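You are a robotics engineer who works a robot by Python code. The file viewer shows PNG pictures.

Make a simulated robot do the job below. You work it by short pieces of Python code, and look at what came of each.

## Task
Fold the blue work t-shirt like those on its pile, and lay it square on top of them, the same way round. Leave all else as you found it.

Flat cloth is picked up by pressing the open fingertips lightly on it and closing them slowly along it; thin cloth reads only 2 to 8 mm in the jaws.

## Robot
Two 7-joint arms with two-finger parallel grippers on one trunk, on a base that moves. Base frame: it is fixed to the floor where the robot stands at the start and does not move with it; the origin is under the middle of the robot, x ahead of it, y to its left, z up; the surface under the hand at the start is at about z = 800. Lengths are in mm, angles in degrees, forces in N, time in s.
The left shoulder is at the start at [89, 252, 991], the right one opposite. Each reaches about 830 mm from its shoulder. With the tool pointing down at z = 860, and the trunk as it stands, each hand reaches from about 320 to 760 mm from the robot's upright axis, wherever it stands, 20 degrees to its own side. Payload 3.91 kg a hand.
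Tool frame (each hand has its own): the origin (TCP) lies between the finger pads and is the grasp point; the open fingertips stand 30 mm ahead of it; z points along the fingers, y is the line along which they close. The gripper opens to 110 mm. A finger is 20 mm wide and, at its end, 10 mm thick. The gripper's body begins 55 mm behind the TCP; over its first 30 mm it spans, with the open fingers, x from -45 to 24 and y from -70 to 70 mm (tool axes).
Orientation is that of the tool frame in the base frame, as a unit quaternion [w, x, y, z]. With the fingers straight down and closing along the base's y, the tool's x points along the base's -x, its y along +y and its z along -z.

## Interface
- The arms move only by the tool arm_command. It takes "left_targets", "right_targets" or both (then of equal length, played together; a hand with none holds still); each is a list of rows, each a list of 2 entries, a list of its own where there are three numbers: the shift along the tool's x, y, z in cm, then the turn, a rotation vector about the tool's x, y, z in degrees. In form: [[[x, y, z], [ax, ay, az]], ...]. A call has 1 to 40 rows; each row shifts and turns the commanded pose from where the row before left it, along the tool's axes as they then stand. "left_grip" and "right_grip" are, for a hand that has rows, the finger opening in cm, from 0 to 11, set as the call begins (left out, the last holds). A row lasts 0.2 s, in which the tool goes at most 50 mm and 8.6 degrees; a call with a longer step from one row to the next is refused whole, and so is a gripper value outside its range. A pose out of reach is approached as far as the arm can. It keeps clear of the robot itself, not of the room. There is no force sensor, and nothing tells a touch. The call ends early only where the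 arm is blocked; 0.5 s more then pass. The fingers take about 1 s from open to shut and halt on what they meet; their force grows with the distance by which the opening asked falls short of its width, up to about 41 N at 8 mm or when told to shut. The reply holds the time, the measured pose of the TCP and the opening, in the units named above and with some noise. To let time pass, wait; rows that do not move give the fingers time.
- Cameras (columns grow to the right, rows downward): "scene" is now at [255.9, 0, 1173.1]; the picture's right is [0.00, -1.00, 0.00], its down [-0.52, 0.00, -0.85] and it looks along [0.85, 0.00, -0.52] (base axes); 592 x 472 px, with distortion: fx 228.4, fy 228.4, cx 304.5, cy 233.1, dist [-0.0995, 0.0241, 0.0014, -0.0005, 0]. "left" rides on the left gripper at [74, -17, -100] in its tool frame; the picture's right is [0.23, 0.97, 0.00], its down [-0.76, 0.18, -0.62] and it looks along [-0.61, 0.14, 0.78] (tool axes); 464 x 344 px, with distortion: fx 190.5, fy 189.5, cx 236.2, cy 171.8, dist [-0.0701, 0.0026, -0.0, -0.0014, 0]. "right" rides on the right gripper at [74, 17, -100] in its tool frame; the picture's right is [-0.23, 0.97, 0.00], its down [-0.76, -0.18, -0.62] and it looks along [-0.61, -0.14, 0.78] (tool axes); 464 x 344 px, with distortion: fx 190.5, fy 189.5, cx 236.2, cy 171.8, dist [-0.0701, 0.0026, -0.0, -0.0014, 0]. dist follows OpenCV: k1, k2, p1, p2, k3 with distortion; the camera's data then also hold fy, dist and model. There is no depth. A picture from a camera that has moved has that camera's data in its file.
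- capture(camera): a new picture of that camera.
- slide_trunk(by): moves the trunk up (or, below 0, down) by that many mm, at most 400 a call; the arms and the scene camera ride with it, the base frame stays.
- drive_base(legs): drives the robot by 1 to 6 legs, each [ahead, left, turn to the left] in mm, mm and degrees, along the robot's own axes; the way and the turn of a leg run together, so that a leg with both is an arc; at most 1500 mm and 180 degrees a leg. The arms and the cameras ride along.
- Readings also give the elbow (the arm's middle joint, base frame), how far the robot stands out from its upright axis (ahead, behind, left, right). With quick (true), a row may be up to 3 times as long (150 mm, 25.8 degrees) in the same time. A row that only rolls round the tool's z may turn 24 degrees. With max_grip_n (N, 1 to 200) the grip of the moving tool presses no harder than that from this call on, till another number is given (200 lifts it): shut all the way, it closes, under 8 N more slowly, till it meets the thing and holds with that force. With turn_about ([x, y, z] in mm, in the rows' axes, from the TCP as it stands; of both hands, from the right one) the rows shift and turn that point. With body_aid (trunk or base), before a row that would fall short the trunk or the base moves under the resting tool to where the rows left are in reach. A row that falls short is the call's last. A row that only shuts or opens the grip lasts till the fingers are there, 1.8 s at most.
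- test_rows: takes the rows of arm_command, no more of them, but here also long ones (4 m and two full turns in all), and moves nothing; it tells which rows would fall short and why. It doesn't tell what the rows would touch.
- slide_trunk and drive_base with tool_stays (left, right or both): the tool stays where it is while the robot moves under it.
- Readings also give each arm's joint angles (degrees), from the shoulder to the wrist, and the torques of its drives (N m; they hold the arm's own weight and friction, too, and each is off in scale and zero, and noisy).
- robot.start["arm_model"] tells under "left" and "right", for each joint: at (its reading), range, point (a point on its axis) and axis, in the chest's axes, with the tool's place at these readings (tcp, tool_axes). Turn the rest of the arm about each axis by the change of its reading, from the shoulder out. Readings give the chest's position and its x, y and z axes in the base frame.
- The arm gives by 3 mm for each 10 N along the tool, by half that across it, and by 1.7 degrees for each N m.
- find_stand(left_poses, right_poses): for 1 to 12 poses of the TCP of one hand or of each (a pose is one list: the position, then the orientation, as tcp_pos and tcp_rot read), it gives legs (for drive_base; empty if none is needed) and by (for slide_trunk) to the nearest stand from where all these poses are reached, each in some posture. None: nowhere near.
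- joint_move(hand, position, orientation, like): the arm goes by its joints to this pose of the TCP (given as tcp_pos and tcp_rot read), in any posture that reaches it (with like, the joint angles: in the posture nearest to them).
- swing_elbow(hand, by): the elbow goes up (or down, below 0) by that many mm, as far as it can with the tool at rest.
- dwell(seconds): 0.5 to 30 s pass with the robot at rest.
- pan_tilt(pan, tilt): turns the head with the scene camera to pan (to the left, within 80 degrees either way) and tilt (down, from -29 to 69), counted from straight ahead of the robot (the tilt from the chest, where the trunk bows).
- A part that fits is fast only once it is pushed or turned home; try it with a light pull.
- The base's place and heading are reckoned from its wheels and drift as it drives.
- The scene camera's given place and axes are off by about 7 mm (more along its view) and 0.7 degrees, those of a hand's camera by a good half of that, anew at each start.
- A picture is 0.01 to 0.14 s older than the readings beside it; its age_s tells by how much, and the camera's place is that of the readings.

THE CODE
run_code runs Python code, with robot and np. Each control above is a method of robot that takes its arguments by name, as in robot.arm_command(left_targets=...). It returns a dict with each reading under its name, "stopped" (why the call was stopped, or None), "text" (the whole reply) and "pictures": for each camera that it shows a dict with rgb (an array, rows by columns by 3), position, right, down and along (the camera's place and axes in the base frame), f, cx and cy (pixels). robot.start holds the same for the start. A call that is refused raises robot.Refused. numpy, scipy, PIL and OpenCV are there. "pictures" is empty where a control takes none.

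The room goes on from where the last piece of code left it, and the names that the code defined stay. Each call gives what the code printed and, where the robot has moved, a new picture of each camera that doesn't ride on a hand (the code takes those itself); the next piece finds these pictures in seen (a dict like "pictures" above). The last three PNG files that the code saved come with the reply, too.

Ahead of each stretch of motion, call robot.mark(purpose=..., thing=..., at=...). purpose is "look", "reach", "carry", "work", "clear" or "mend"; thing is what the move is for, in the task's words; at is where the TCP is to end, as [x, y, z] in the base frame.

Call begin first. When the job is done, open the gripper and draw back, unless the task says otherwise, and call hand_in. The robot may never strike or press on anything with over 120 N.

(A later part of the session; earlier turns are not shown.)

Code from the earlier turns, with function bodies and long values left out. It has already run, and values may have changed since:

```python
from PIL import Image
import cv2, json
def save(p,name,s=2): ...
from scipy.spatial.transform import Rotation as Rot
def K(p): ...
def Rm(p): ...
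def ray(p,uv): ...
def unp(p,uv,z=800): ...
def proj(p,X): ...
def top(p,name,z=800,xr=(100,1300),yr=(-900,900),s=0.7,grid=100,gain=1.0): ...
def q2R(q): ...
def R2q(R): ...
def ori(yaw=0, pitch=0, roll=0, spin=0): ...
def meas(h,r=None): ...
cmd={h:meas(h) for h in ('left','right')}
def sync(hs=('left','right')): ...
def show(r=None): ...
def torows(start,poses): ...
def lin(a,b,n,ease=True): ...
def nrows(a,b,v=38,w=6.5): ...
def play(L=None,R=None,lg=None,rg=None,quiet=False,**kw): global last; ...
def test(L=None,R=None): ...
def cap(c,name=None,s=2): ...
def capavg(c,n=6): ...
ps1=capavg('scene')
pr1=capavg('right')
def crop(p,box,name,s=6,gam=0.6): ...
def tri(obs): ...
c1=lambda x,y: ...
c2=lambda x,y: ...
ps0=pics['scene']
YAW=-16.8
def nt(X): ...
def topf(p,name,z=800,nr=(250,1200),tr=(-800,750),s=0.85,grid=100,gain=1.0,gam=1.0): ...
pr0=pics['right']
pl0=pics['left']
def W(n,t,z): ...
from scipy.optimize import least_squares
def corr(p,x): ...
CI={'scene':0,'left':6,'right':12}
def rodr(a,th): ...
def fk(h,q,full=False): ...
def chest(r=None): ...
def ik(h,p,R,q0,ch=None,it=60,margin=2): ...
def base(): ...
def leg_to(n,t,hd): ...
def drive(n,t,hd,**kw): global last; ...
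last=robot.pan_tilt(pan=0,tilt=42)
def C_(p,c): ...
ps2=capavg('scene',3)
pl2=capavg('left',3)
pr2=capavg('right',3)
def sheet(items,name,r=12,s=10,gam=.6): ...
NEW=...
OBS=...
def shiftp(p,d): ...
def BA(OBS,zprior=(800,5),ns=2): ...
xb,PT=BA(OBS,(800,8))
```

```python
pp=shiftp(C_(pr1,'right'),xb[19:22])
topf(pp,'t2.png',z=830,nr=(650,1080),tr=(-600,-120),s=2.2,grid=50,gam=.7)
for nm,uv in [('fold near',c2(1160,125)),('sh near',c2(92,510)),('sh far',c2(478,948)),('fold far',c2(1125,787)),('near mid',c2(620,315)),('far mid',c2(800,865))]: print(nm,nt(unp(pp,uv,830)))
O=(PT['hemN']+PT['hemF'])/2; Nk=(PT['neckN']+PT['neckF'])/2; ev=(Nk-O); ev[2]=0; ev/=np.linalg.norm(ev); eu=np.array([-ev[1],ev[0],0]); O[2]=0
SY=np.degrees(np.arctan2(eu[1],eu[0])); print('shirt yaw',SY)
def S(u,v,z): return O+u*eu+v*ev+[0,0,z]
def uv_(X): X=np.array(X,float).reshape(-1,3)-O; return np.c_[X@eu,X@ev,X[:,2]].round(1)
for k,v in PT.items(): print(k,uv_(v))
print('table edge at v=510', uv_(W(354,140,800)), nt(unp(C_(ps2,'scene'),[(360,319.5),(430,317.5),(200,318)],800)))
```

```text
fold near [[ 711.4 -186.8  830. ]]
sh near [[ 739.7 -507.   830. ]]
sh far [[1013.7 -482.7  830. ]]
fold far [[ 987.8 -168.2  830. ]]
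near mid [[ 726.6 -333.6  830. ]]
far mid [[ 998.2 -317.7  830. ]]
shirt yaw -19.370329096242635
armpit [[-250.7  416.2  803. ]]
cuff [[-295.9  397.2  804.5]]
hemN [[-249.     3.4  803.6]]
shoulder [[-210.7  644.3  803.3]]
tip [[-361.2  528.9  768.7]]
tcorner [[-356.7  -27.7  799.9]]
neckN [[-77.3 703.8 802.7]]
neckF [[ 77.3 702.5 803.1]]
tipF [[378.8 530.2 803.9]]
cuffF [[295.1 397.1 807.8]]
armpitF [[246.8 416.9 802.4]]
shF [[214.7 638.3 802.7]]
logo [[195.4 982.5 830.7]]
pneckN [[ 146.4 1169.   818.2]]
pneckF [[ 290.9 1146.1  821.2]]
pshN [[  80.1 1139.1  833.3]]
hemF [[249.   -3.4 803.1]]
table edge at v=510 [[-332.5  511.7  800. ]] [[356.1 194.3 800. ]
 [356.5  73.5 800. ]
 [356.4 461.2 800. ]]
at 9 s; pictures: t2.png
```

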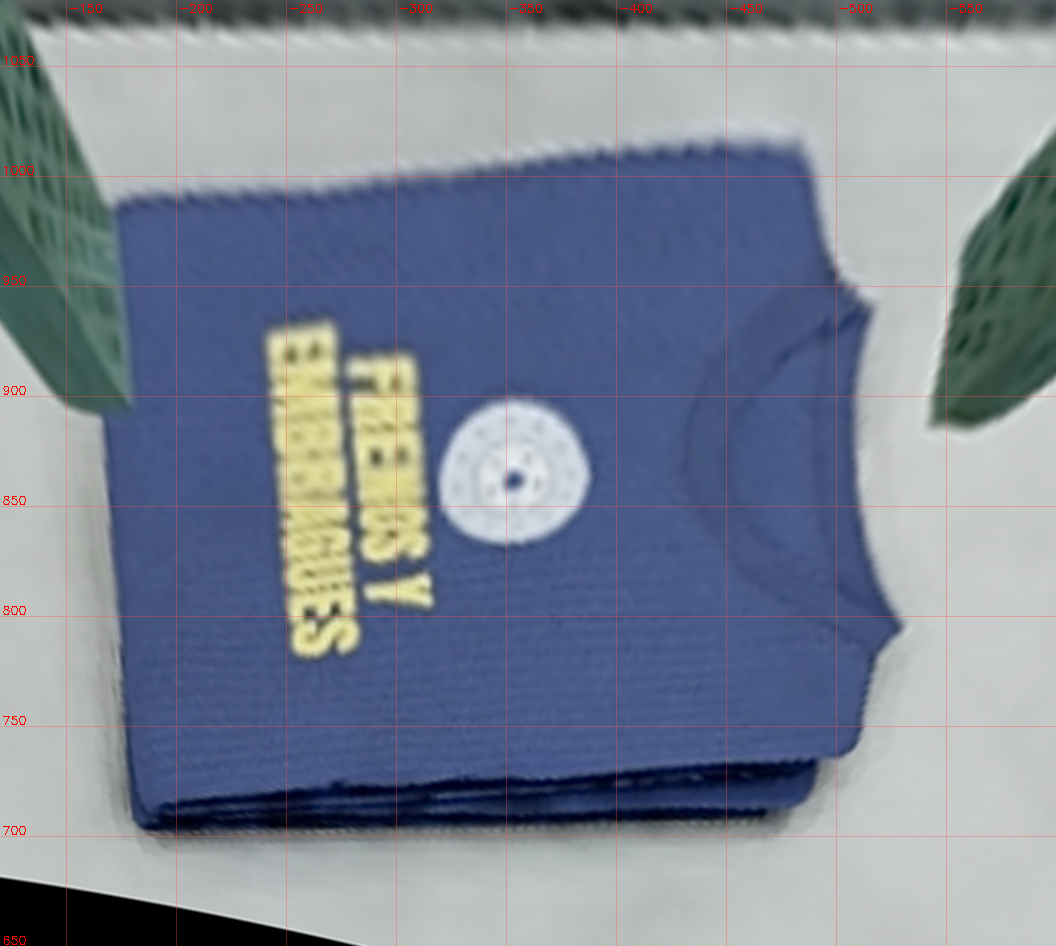

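```python
def tipP(c,R):
    # TCP pose that puts the lowest edge of the fingertips at c
    x=R.apply([1,0,0]); s=-np.clip(x[2]/0.1,-1,1)
    return (np.array(c,float)-30*R.apply([0,0,1])-10*s*x,R)
def ctrP(c,R): return (np.array(c,float)-30*R.apply([0,0,1]),R)
def chest_at(n,t,hd,dz=0):
    c,C=chest(); b=base(); Rz=Rot.from_euler('z',hd-b[2],degrees=True)
    return Rz.apply(c-[b[0],b[1],0])+W(n,t,dz),Rz.as_matrix()@C
def check(h,poses,ch=None,q=None,verbose=True):
    q=q if q is not None else last[h+'_joint angles']; worst=0
    for i,(p,R) in enumerate(poses):
        q,ep,er,P=ik(h,p,R,q,ch,it=30); worst=max(worst,ep+3*er)
        if verbose and (ep>2 or er>1 or i==len(poses)-1): print(h,i,'err %.1f %.1f'%(ep,er),q.round(),'elbow',nt(P[3]))
    return q,worst
sync()
gL=tipP(S(-240,40,803),ori(SY,30)); gR=tipP(S(-321,518,803),ori(SY,30))
hL=(gL[0]+[0,0,22],gL[1]); hR=(gR[0]+[0,0,22],gR[1])
n=nrows(cmd['right'],hR); L=lin(cmd['left'],hL,n); R=lin(cmd['right'],hR,n)
print(n,test(L+[gL],R+[gR]))
ql,_=check('left',L+[gL]); qr,_=check('right',R+[gR])
def arc(u0,u1,v,H,z0,z1,p0,p1,ss):
    out=[]
    for s in ss:
        a=np.pi*s; u=u0+(u1-u0)*(0.5*(1-np.cos(a))*0.6+0.4*s); z=z0+(z1-z0)*s+H*np.sin(a)
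        out.append(ctrP(S(u,v,z),ori(SY,p0+(p1-p0)*s)))
    return out
s1=np.linspace(0,.5,9)[1:]; s2=np.linspace(.5,1,9)[1:]
aL=lambda ss:arc(-231,-65,62,70,808,825,30,-35,ss); aR=lambda ss:arc(-312,10,518,135,808,825,30,-35,ss)
ql,_=check('left',aL(s1),q=ql); qr,_=check('right',aR(s1),q=qr)
ch=chest_at(190,270,YAW)
ql,_=check('left',aL([.5])*2+aL(s2),ch,q=ql); qr,_=check('right',aR([.5])*2+aR(s2),ch,q=qr)
```

```text
12 every row is in reach
left 12 err 0.0 0.0 [117.  70. -78. 124.  66. -76.  53.] elbow [[159.4 839.3 974.7]]
right 12 err 2.8 0.7 [ 131.   42.  -93.  142. -116.   94.  -77.] elbow [[ 293.2 -167.3 1013.6]]
left 7 err 0.0 0.0 [ 133.   37.  -81.   70.   92. -106.   30.] elbow [[ 300.6  715.  1031. ]]
right 7 err 0.0 0.0 [ 144.   24.  -87.   71.  -76.  106. -128.] elbow [[ 327.   -76.6 1086.3]]
left 9 err 0.0 0.0 [ 135.   49. -100.   92.  119. -113.   44.] elbow [[ 519.9  755.2 1021.8]]
right 9 err 0.0 0.0 [ 130.   25.  -94.   73.  -58.  110. -125.] elbow [[ 592.8  -94.1 1010.9]]
at 9 s; pictures: scene
```

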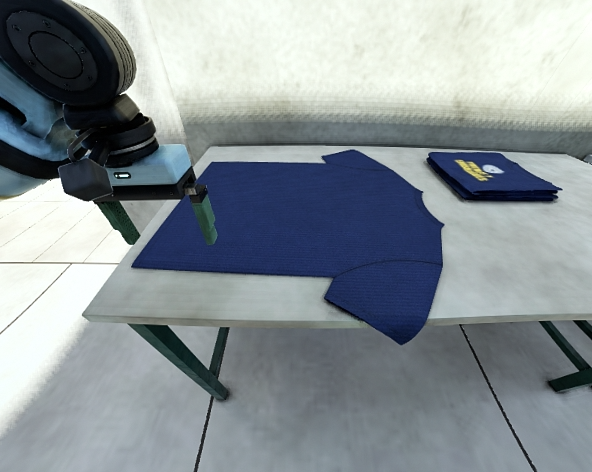

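```python
gL=tipP(S(-240,40,803),ori(SY,25)); gR=tipP(S(-321,518,803),ori(SY,25))
hL=(gL[0]+[0,0,14],gL[1]); hR=(gR[0]+[0,0,14],gR[1])
def bez(a,b,c,n):
    # path from pose a to pose b, bent towards the point c
    out=[]; w=(a[1].inv()*b[1]).as_rotvec()
    for i in range(1,n+1):
        s=i/n; s=0.4*s+0.6*(3*s*s-2*s**3); sr=min(1,s*1.05)
        out.append(((1-s)**2*np.array(a[0])+2*s*(1-s)*np.array(c)+s*s*np.array(b[0]),a[1]*Rot.from_rotvec(w*sr)))
    return out
def maxstep(h,P):
    r=np.array(torows(cmd[h],P)); return np.linalg.norm(r[:,0],axis=1).max().round(1),np.linalg.norm(r[:,1],axis=1).max().round(1)
L=bez(cmd['left'],hL,hL[0]+[0,0,80],15); R=bez(cmd['right'],hR,(hR[0]*0.7+cmd['right'][0]*0.3)+[0,0,60],15)
print(maxstep('left',L),maxstep('right',R))
robot.mark(purpose="reach",thing="blue work t-shirt, near hem corner and near sleeve",at=[float(v) for v in gR[0].round()])
play(L,R,5.0,5.0)
pl3=cap('left','l.png'); pr3=cap('right','r.png')
def mk(p,c,pts,name,s=2):
    q=C_(p,c); im=cv2.resize((255*(p['rgb']/255.)**.75).astype('u1'),None,fx=s,fy=s,interpolation=cv2.INTER_CUBIC)
    for uv in proj(q,pts): cv2.drawMarker(im,(int((uv[0]+.5)*s),int((uv[1]+.5)*s)),(255,0,0),cv2.MARKER_CROSS,10,1)
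    Image.fromarray(im).save(name)
mk(pl3,'left',[PT['hemN'],S(-240,15,803),S(-240,65,803),S(-249,100,803),PT['tcorner']],'l.png')
mk(pr3,'right',[PT['tip'],PT['cuff'],PT['shoulder'],S(-321,493,803),S(-321,543,803),W(355,50,800),W(355,220,800)],'r.png')
```

```text
(np.float64(1.7), np.float64(2.3)) (np.float64(4.0), np.float64(1.4))
t 12.4 stopped None base [17.5, 287.8, -16.2] chest [88.7, 268.9, 1001.8] out [556.0, 321.0, 619.0, 517.0] trunk [-250.0, 265.0]
  left [620.4 446.5 847.7] err [ 0.8 -0.7 -0.7] rot err 0.2 grip 50.3 q [120.8, 67.7, -78.0, 120.1, 72.9, -80.9, 49.7] elb [406.9, 747.1, 981.4] tq [11.42, 0.95, 5.95, -0.38, -0.36, 0.21, 0.07]
  right [385.1  24.9 849. ] err [0.4 1.8 0.6] rot err 0.3 grip 50.2 q [133.5, 42.3, -90.4, 139.5, -107.7, 93.1, -80.5] elb [230.0, -248.9, 1021.1] tq [14.02, 0.1, 7.14, -0.85, -0.27, -0.14, 0.14]
at 12 s; pictures: scene, l.png, r.png
```

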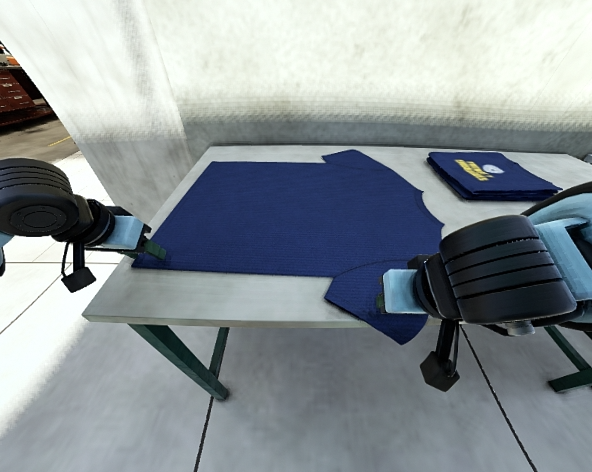

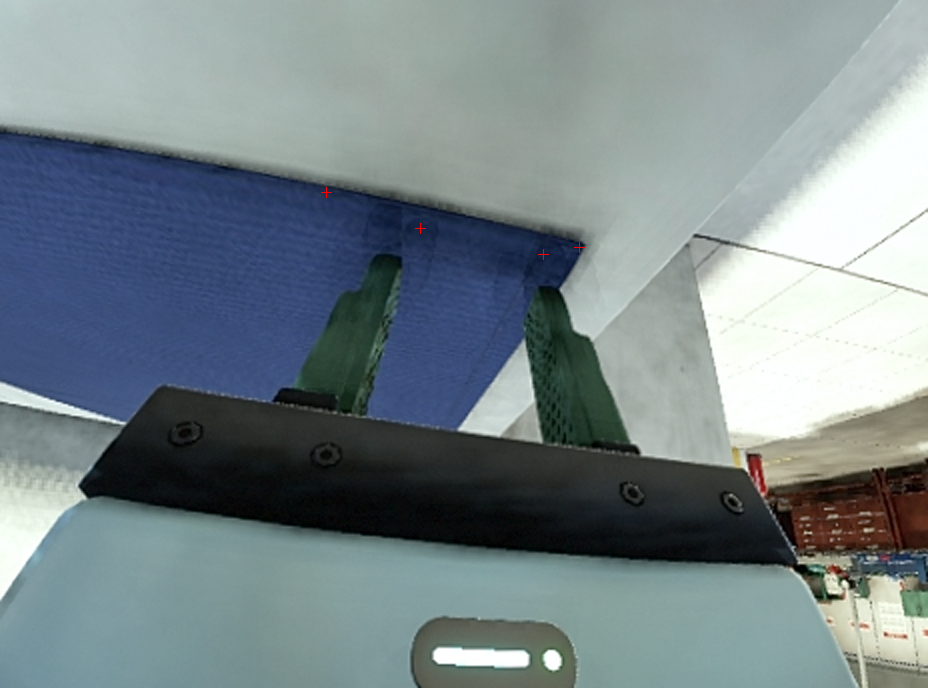

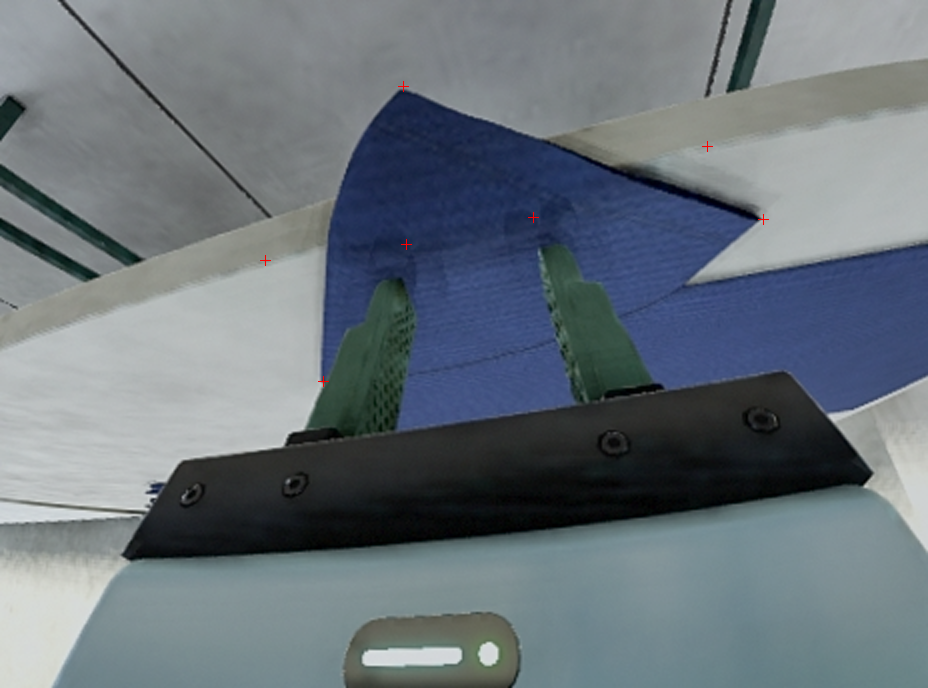

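```python
def off(P,d): return (P[0]+np.array(d,float),P[1])
def brief():
    s='t %.1f'%last['clock']
    for h in ('left','right'):
        p,R=meas(h); s+=' | %s z %.1f err %s grip %.1f tq %s'%(h,p[2],np.round(p-cmd[h][0],1),last[h+'_grip_width'],last[h+'_joint torques'][:6])
    print(s)
play([off(gL,[0,0,6]),off(gL,[0,0,1])],[off(gR,[0,0,6]),off(gR,[0,0,1])],quiet=True); brief()
for dz in (-2,-5):
    play([off(gL,[0,0,dz])],[off(gR,[0,0,dz])],quiet=True); brief()
pl3=cap('left','l.png'); pr3=cap('right','r.png')
```

```text
t 13.1 | left z 835.9 err [0.1 0.5 0.5] grip 50.3 tq [11.82, 2.64, 5.92, -0.25, -0.36, 0.2] | right z 836.4 err [-2.2  2.5  1. ] grip 50.2 tq [14.03, -0.31, 6.94, -0.29, -0.41, -0.18]
t 13.9 | left z 833.0 err [-0.   0.1  0.6] grip 50.3 tq [10.68, 2.51, 5.3, -0.4, -0.22, 0.0] | right z 833.4 err [-0.4  1.1  1. ] grip 50.2 tq [13.88, -0.41, 6.42, -0.19, -0.27, -0.11]
t 14.8 | left z 832.8 err [-0.2  0.   3.4] grip 50.3 tq [8.01, 2.46, 4.08, -0.5, 0.32, -0.08] | right z 832.9 err [-0.7  1.2  3.5] grip 50.2 tq [12.2, 0.27, 5.21, 0.61, 0.16, -0.32]
at 15 s; pictures: scene, l.png, r.png
```

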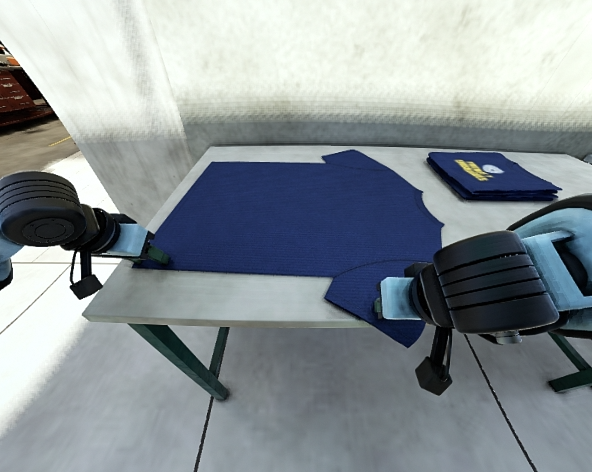

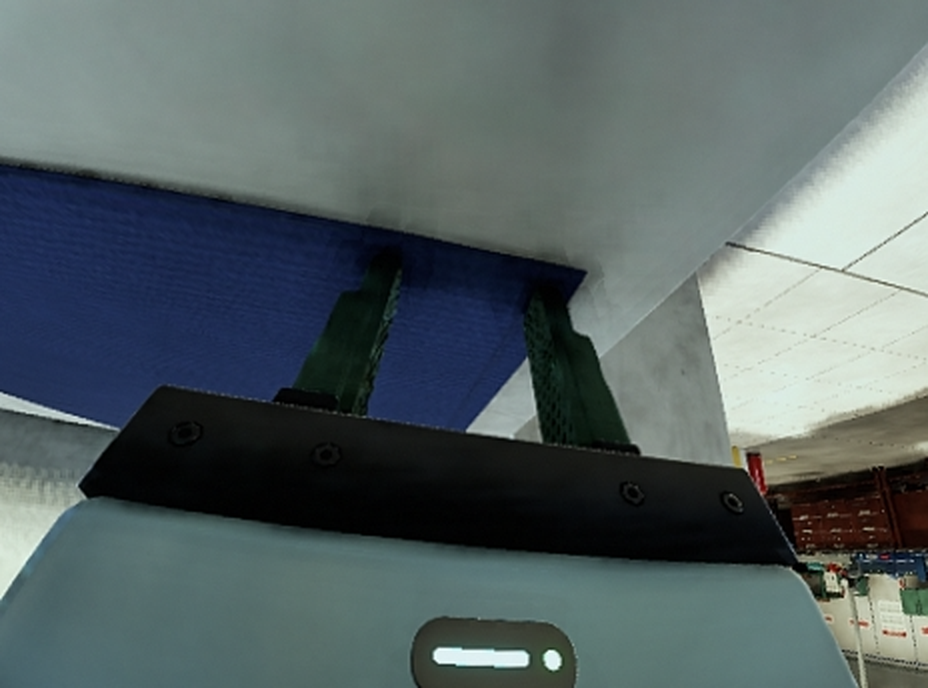

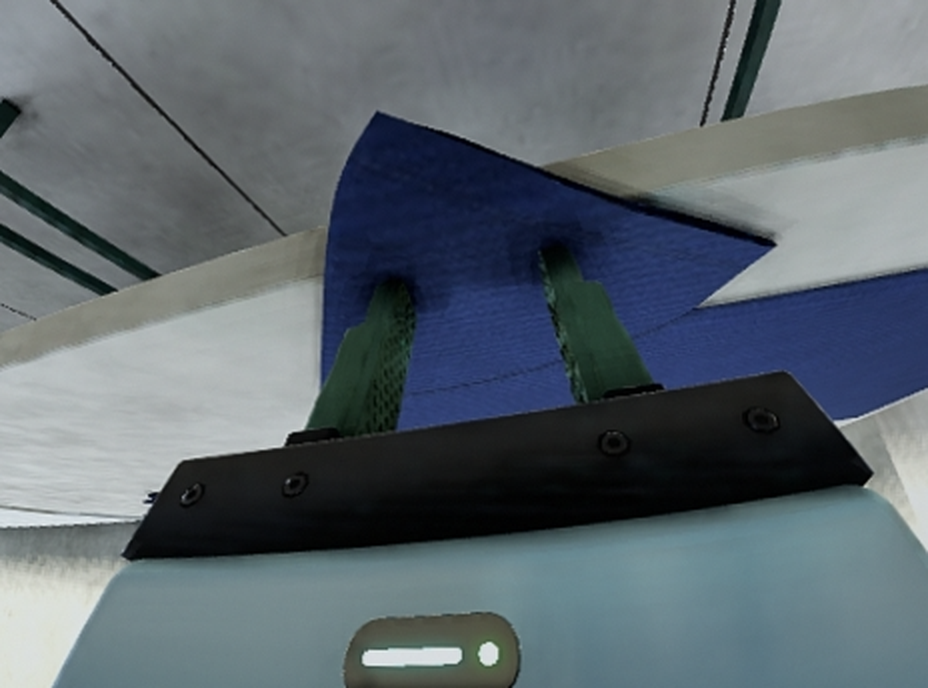

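```python
robot.mark(purpose="work",thing="blue work t-shirt, pinch the near side",at=[float(v) for v in gR[0].round()])
for g in (38,26,14,0):
    sh=min(20,(50-g)/2*0.9)
    k=1 if g else 3
    play([off(gL,ev*sh+[0,0,-4])]*k,[off(gR,[0,0,-4])]*k,g/10,g/10,quiet=True); brief()
pl3=cap('left','l.png'); pr3=cap('right','r.png')
```

```text
t 16.1 | left z 833.1 err [ 0.3 -1.   2.7] grip 36.9 tq [8.88, 1.86, 4.33, -0.31, 0.29, 0.0] | right z 833.5 err [-1.5  2.5  3.1] grip 36.3 tq [12.8, -0.34, 5.36, -0.37, 0.15, -0.2]
t 17.4 | left z 834.1 err [1.  0.1 3.7] grip 25.5 tq [9.2, 1.41, 4.46, -0.17, 0.3, 0.1] | right z 833.5 err [-1.3  2.7  3.1] grip 25.5 tq [12.94, 0.15, 5.71, -0.07, 0.07, -0.21]
t 18.6 | left z 832.9 err [ 0.9 -0.8  2.5] grip 13.2 tq [9.91, 2.16, 4.15, -0.43, -0.05, -0.18] | right z 833.6 err [-1.6  2.6  3.2] grip 12.8 tq [12.49, -0.56, 5.48, 0.3, 0.03, 0.13]
t 19.6 | left z 833.3 err [0.8 0.9 2.9] grip 3.5 tq [10.01, 1.2, 4.45, -0.87, 0.2, -0.24] | right z 833.5 err [-1.4  2.1  3.1] grip 4.7 tq [13.08, -0.36, 5.76, -0.03, 0.23, -0.18]
at 20 s; pictures: scene, l.png, r.png
```

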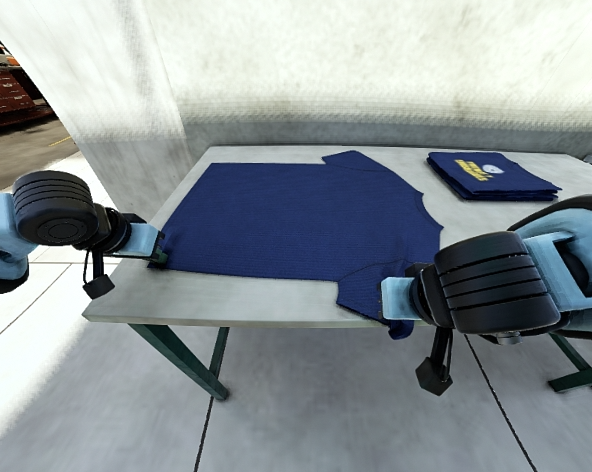

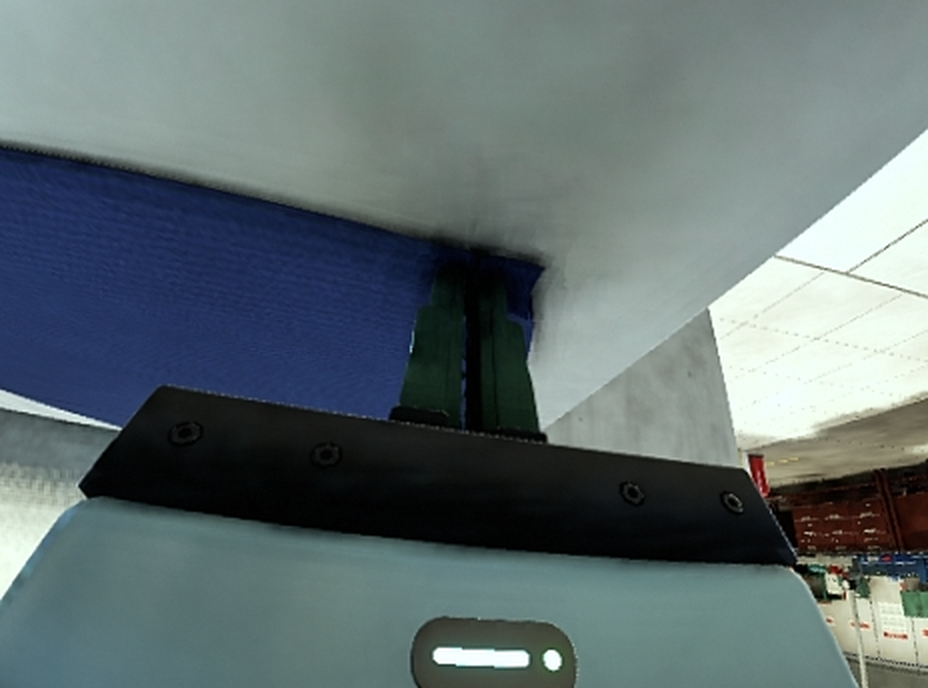

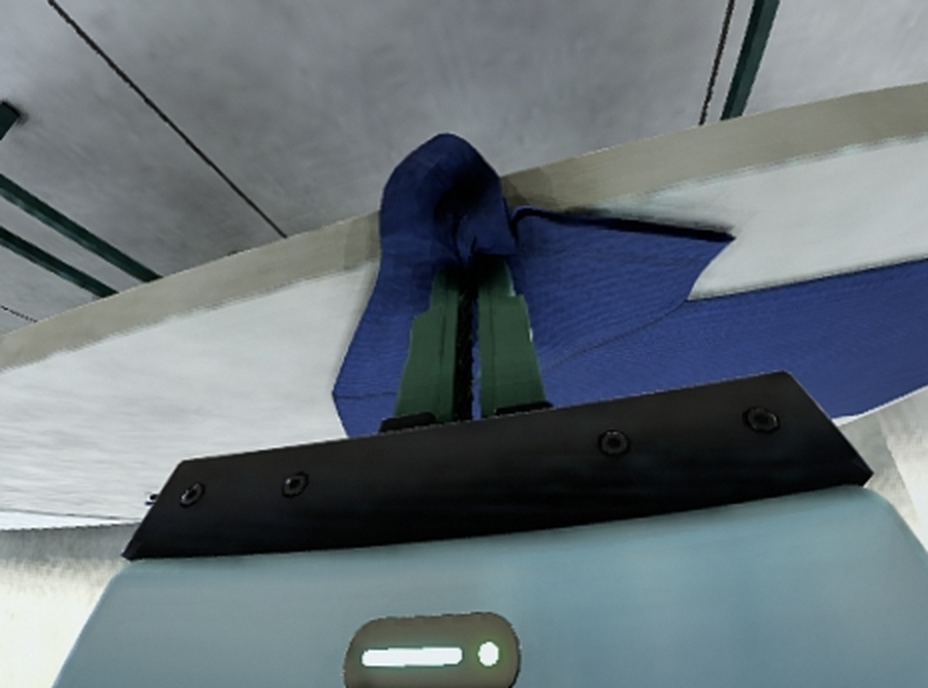

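```python
def tipc(h): p,R=meas(h); return uv_(p+30*R.apply([0,0,1]))[0]
print(tipc('left'),tipc('right'))
def arc(u0,u1,v0,v1,H,z0,z1,p0,p1,ss,yaw=None):
    out=[]
    for s in ss:
        a=np.pi*s; u=u0+(u1-u0)*(0.5*(1-np.cos(a))*0.6+0.4*s); z=z0+(z1-z0)*s+H*np.sin(a)
        out.append(ctrP(S(u,v0+(v1-v0)*min(1,3*s),z),ori(SY if yaw is None else yaw,p0+(p1-p0)*s)))
    return out
aL=lambda ss:arc(-231,-68,60,62,68,806,825,25,-38,ss); aR=lambda ss:arc(-312,5,518,508,130,806,825,25,-38,ss)
s1=np.linspace(0,.5,11)[1:]
print(test(aL(s1),aR(s1)),maxstep('right',aR(s1)))
robot.mark(purpose="work",thing="blue work t-shirt, fold the near side in",at=[float(v) for v in aR([1.])[0][0].round()])
play(aL(s1),aR(s1))
pl3=cap('left','l.png'); pr3=cap('right','r.png'); ps3=cap('scene','s.png')
```

```text
[-230.5   58.9  806.1] [-313.9  516.4  806.3]
every row is in reach (np.float64(2.6), np.float64(3.2))
t 22.0 stopped None base [17.5, 287.8, -16.2] chest [87.6, 269.0, 1002.3] out [706.0, 321.0, 485.0, 414.0] trunk [-250.0, 265.0]
  left [705.  393.2 912.6] err [ 0.7 -0.9 -0.7] rot err 0.2 grip 3.5 q [135.0, 34.7, -85.7, 64.2, 95.7, -107.3, 27.7] elb [495.5, 582.3, 1035.6] tq [19.27, -1.48, 5.62, -0.73, 0.11, -0.23, -0.01]
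  right [551.5 -24.5 975.1] err [-1.1  0.8 -0.2] rot err 0.2 grip 4.7 q [144.1, 21.5, -90.0, 66.2, -72.0, 106.8, -129.6] elb [300.8, -153.8, 1091.9] tq [21.41, 0.8, 7.25, -1.18, 0.04, -0.21, 0.16]
at 23 s; pictures: scene, l.png, r.png, s.png
```

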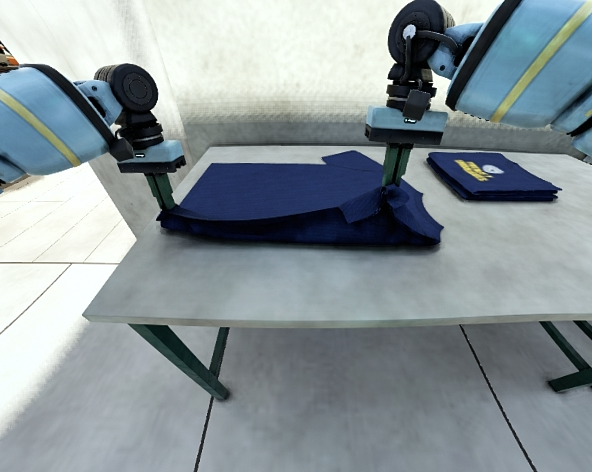

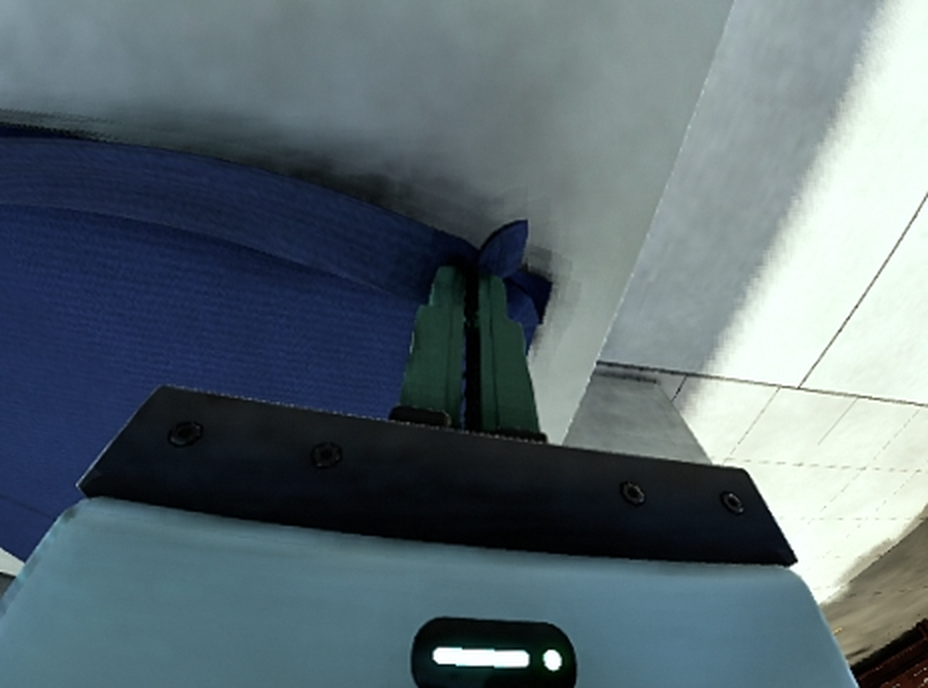

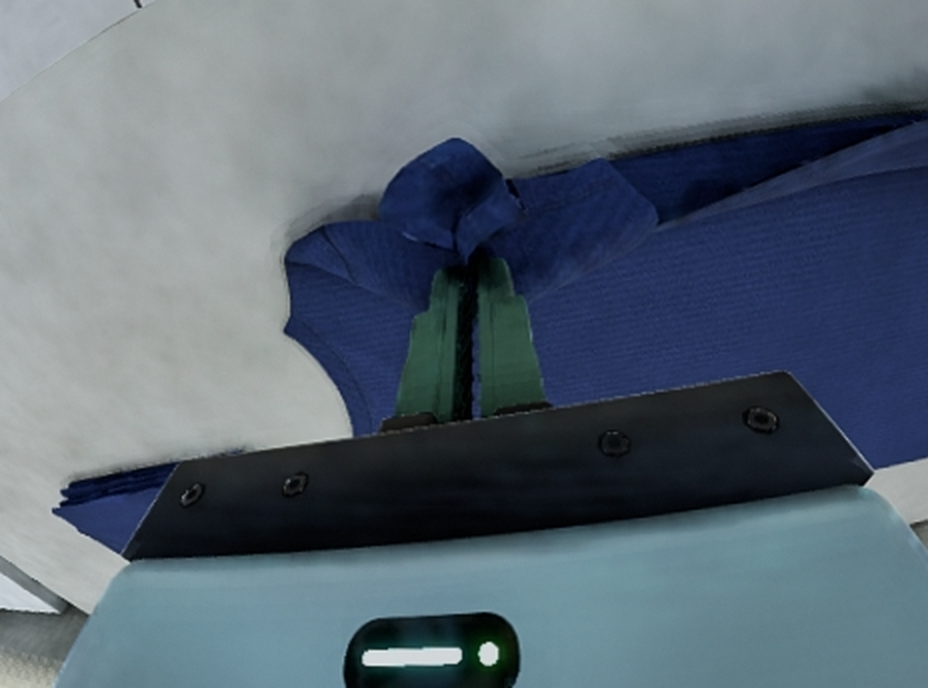

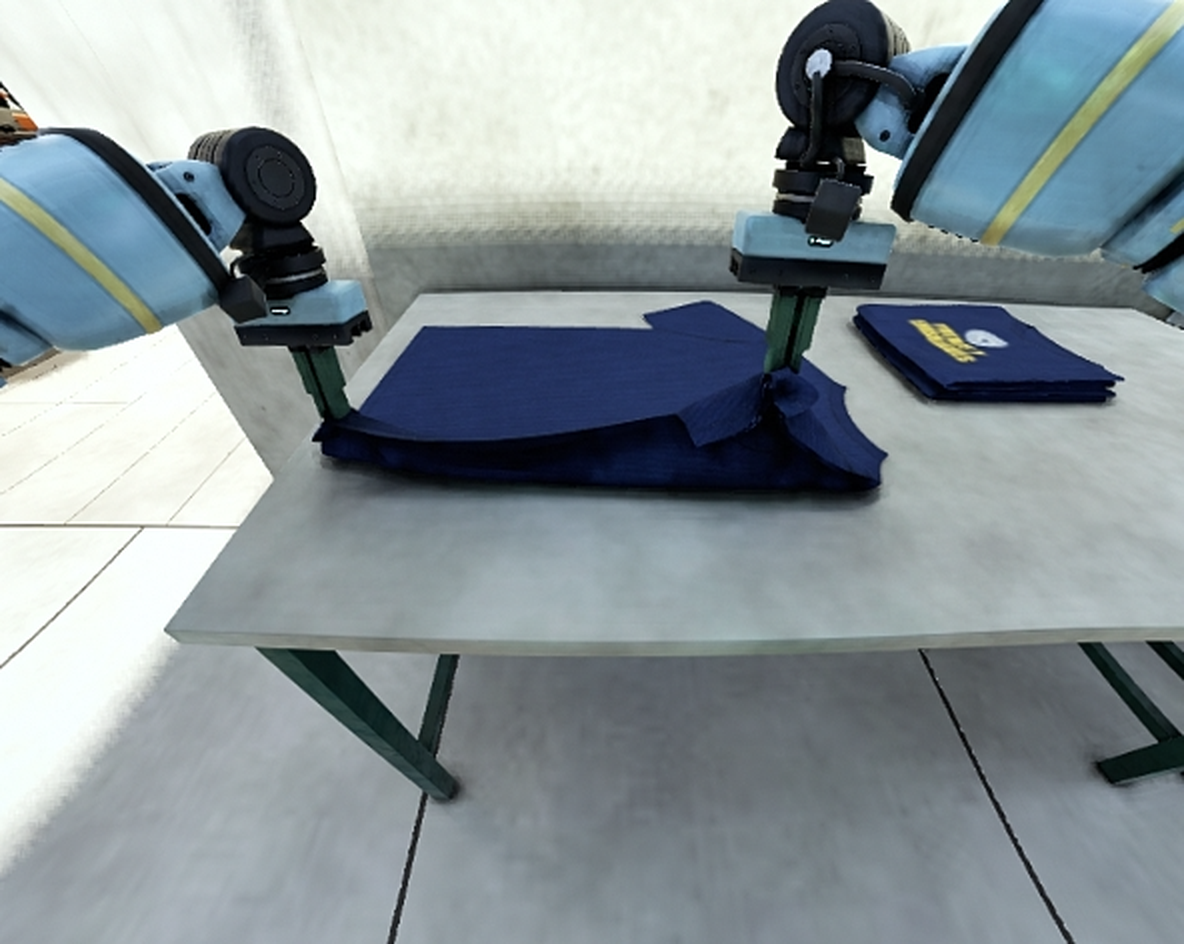

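```python
ch=chest_at(135,275,-16.2)
s2=np.linspace(.5,1,11)[1:]
for h,a in (('left',aL),('right',aR)):
    q=last[h+'_joint angles']
    for nn in np.linspace(-66,135,6): q,w=check(h,a([.5]),chest_at(nn,275,-16.2),q,verbose=False)
    print(w); check(h,a(s2),ch,q)
```

```text
0.0221856981096383
left 9 err 0.0 0.0 [ 139.   36. -112.   72.  124. -113.   31.] elbow [[ 500.   706.3 1044.8]]
0.0170949835830626
right 9 err 0.0 0.0 [ 135.   13. -110.   48.  -48.  113. -141.] elbow [[ 554.3  -19.4 1030.2]]
at 23 s; pictures: none, as the robot has not moved
```

```python
drive(140,275,-16.2,tool_stays='both')
print(test(aL(s2),aR(s2)))
pl3=cap('left','l.png'); pr3=cap('right','r.png')
```

```text
leg [206.4, -7.7, 0.0] took 5.899999999999999 base nt [[142.7 275.6   0. ]] -16.4
t 27.9 stopped None base [216.3, 222.6, -16.4] chest [285.7, 202.8, 1003.2] out [500.0, 321.0, 606.0, 503.0] trunk [-249.0, 265.0]
  left [705.3 394.5 912.4] err [ 1.   0.4 -0.9] rot err 0.2 grip 3.5 q [135.6, 63.5, -80.6, 119.4, 108.3, -106.9, 56.1] elb [614.1, 664.8, 1022.0] tq [11.53, -1.45, 5.68, -1.75, 0.12, -0.13, 0.03]
  right [552.8 -23.6 972.9] err [ 0.2  1.7 -2.4] rot err 0.1 grip 4.7 q [148.9, 38.8, -84.0, 117.4, -58.2, 99.8, -94.3] elb [424.7, -295.6, 1101.0] tq [15.89, -0.12, 7.97, -2.39, 0.19, -0.19, 0.25]
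every row is in reach
at 28 s; pictures: scene, l.png, r.png
```

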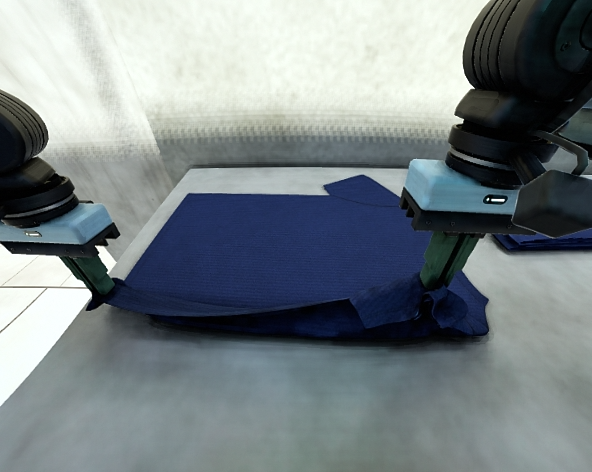

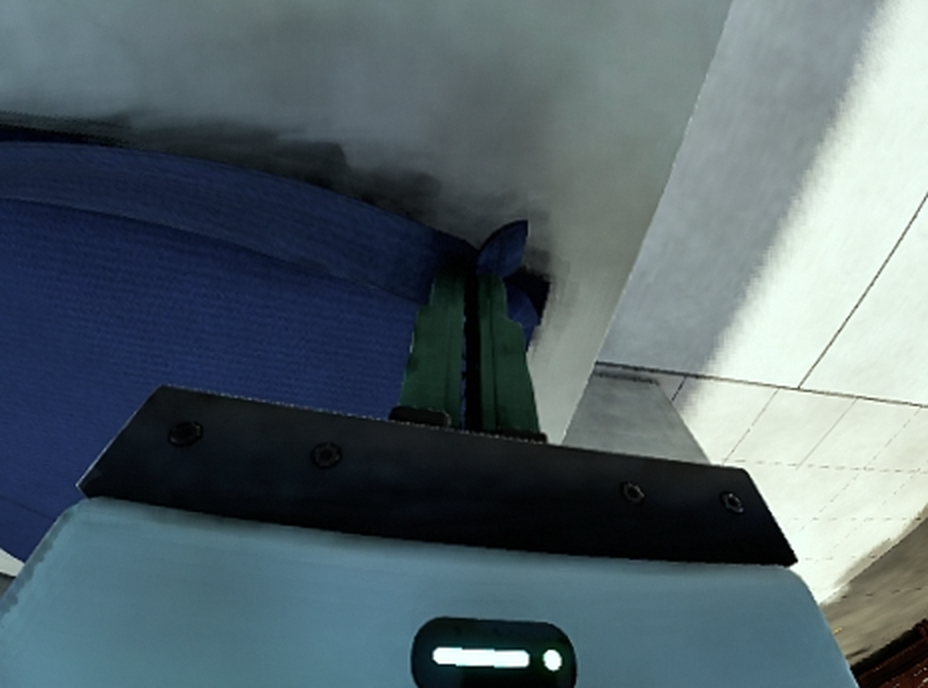

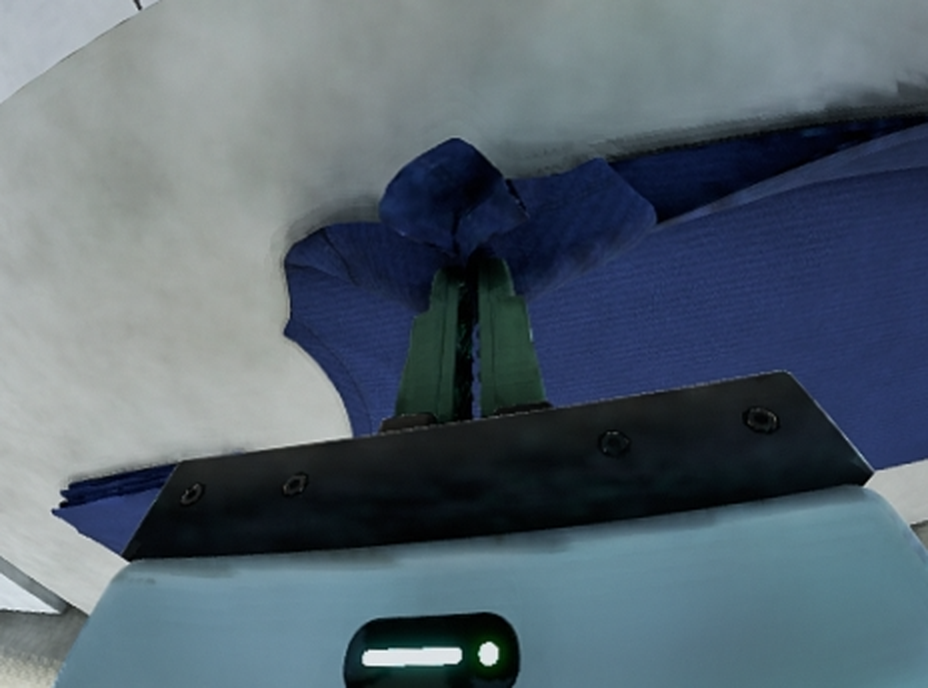

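```python
sync()
play(aL(s2),aR(s2))
def tops(p,c,name,z=803,ur=(-300,450),vr=(-60,800),s=1.4,grid=50,gam=.55):
    # top view in the shirt's frame: up = u, right = v
    q=C_(p,c) if c else dict(p); R=Rot.from_euler('z',-SY,degrees=True)
    q['position']=R.apply(q['position']-O)
    for k in ('right','down','along'): q[k]=R.apply(q[k])
    q['rgb']=(255*(p['rgb']/255.)**gam).astype('u1')
    return top(q,name,z,ur,(-vr[1],-vr[0]),s,grid)
pl3=cap('left','l.png'); pr3=cap('right','r.png'); ps3=capavg('scene',3); tops(ps3,'scene','t.png')
```

```text
t 31.0 stopped None base [216.2, 222.6, -16.4] chest [285.4, 202.1, 1003.2] out [749.0, 321.0, 510.0, 387.0] trunk [-249.0, 265.0]
  left [794.  362.8 849. ] err [-1.4  0.7  0.4] rot err 0.0 grip 3.5 q [139.1, 37.6, -111.0, 74.3, 123.2, -113.0, 32.9] elb [684.5, 537.6, 1044.5] tq [18.12, -1.26, 5.57, -2.06, 0.28, -0.48, 0.06]
  right [716.8 -82.6 849.5] err [0.4 0.3 0.9] rot err 0.1 grip 4.7 q [133.5, 15.0, -105.5, 51.4, -51.6, 113.5, -138.4] elb [526.2, -191.3, 1023.9] tq [22.87, -0.06, 6.1, -1.46, 0.36, 0.4, 0.19]
at 31 s; pictures: scene, l.png, r.png, t.png
```

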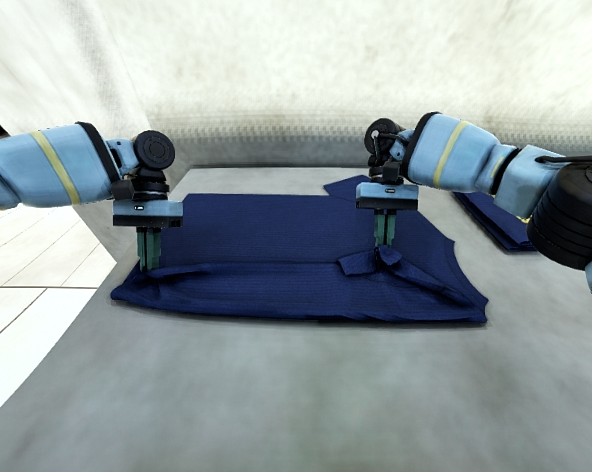

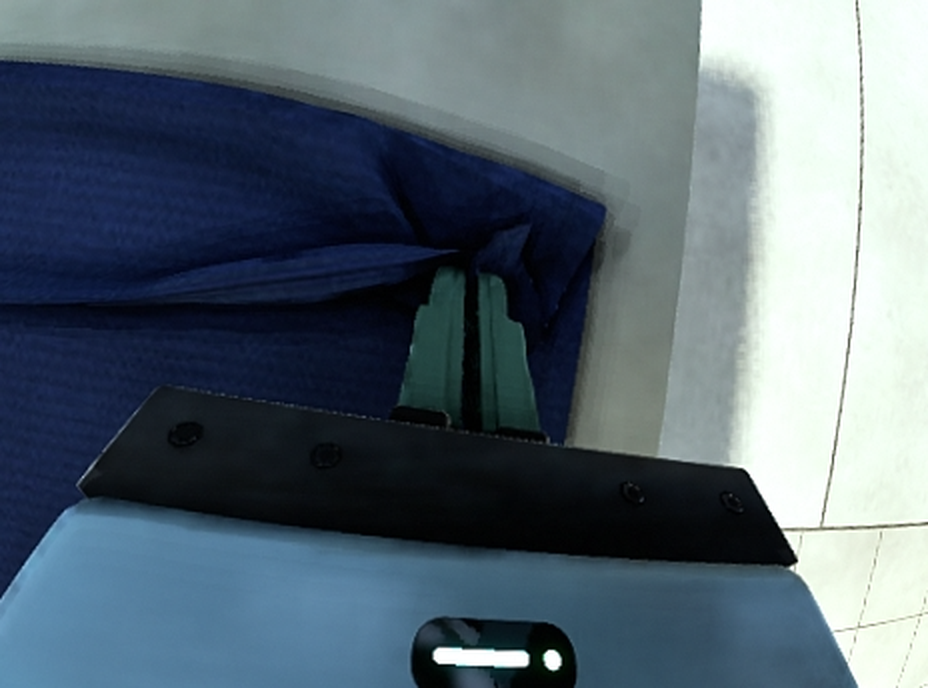

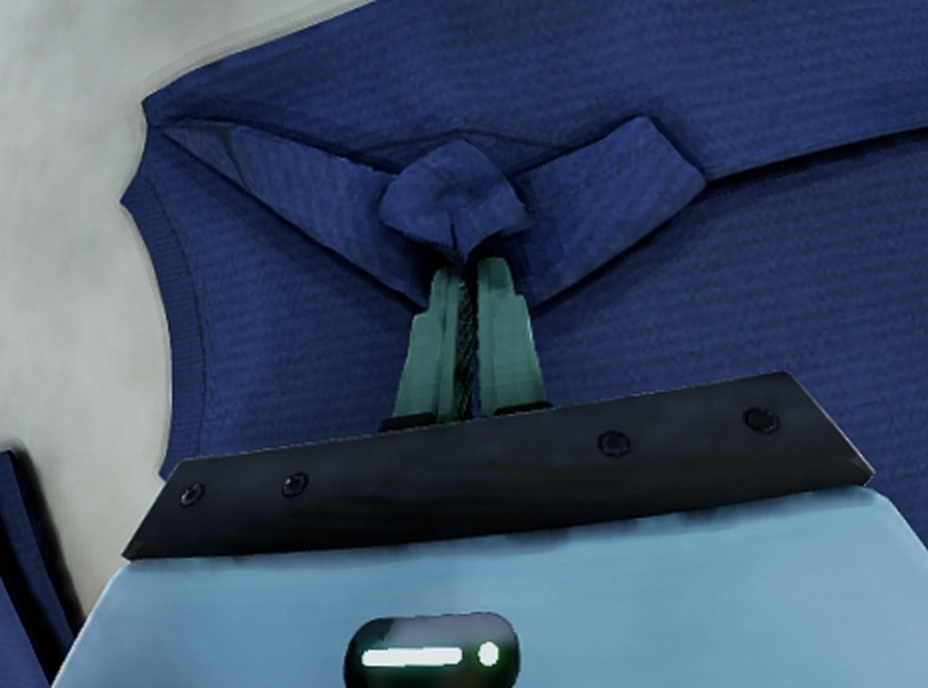

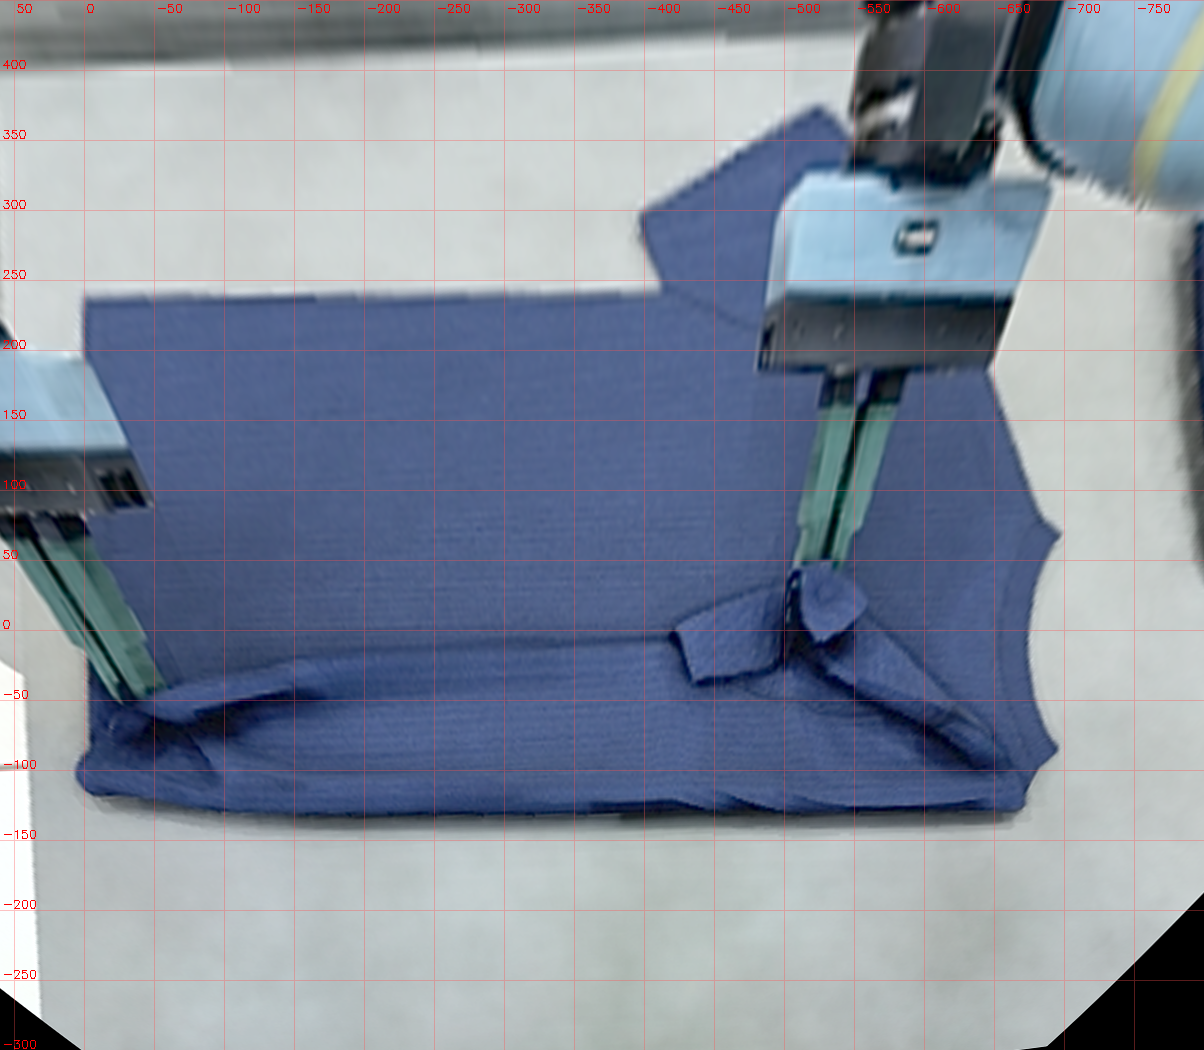

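```python
print(uv_(pl3['position']),uv_(pr3['position']),uv_(ps3['position']))
a=tops(pl3,'left',None,807,(-250,100),(-60,400),2.2); b=tops(pr3,'right',None,805,(-250,150),(300,760),2.2)
Image.fromarray(a).save('t1.png'); Image.fromarray(b).save('t2.png')
```

```text
[[-48.9  80.5 972.1]] [[ 27.7 489.6 974.7]] [[-303.6  372.  1156.5]]
at 31 s; pictures: t1.png, t2.png
```

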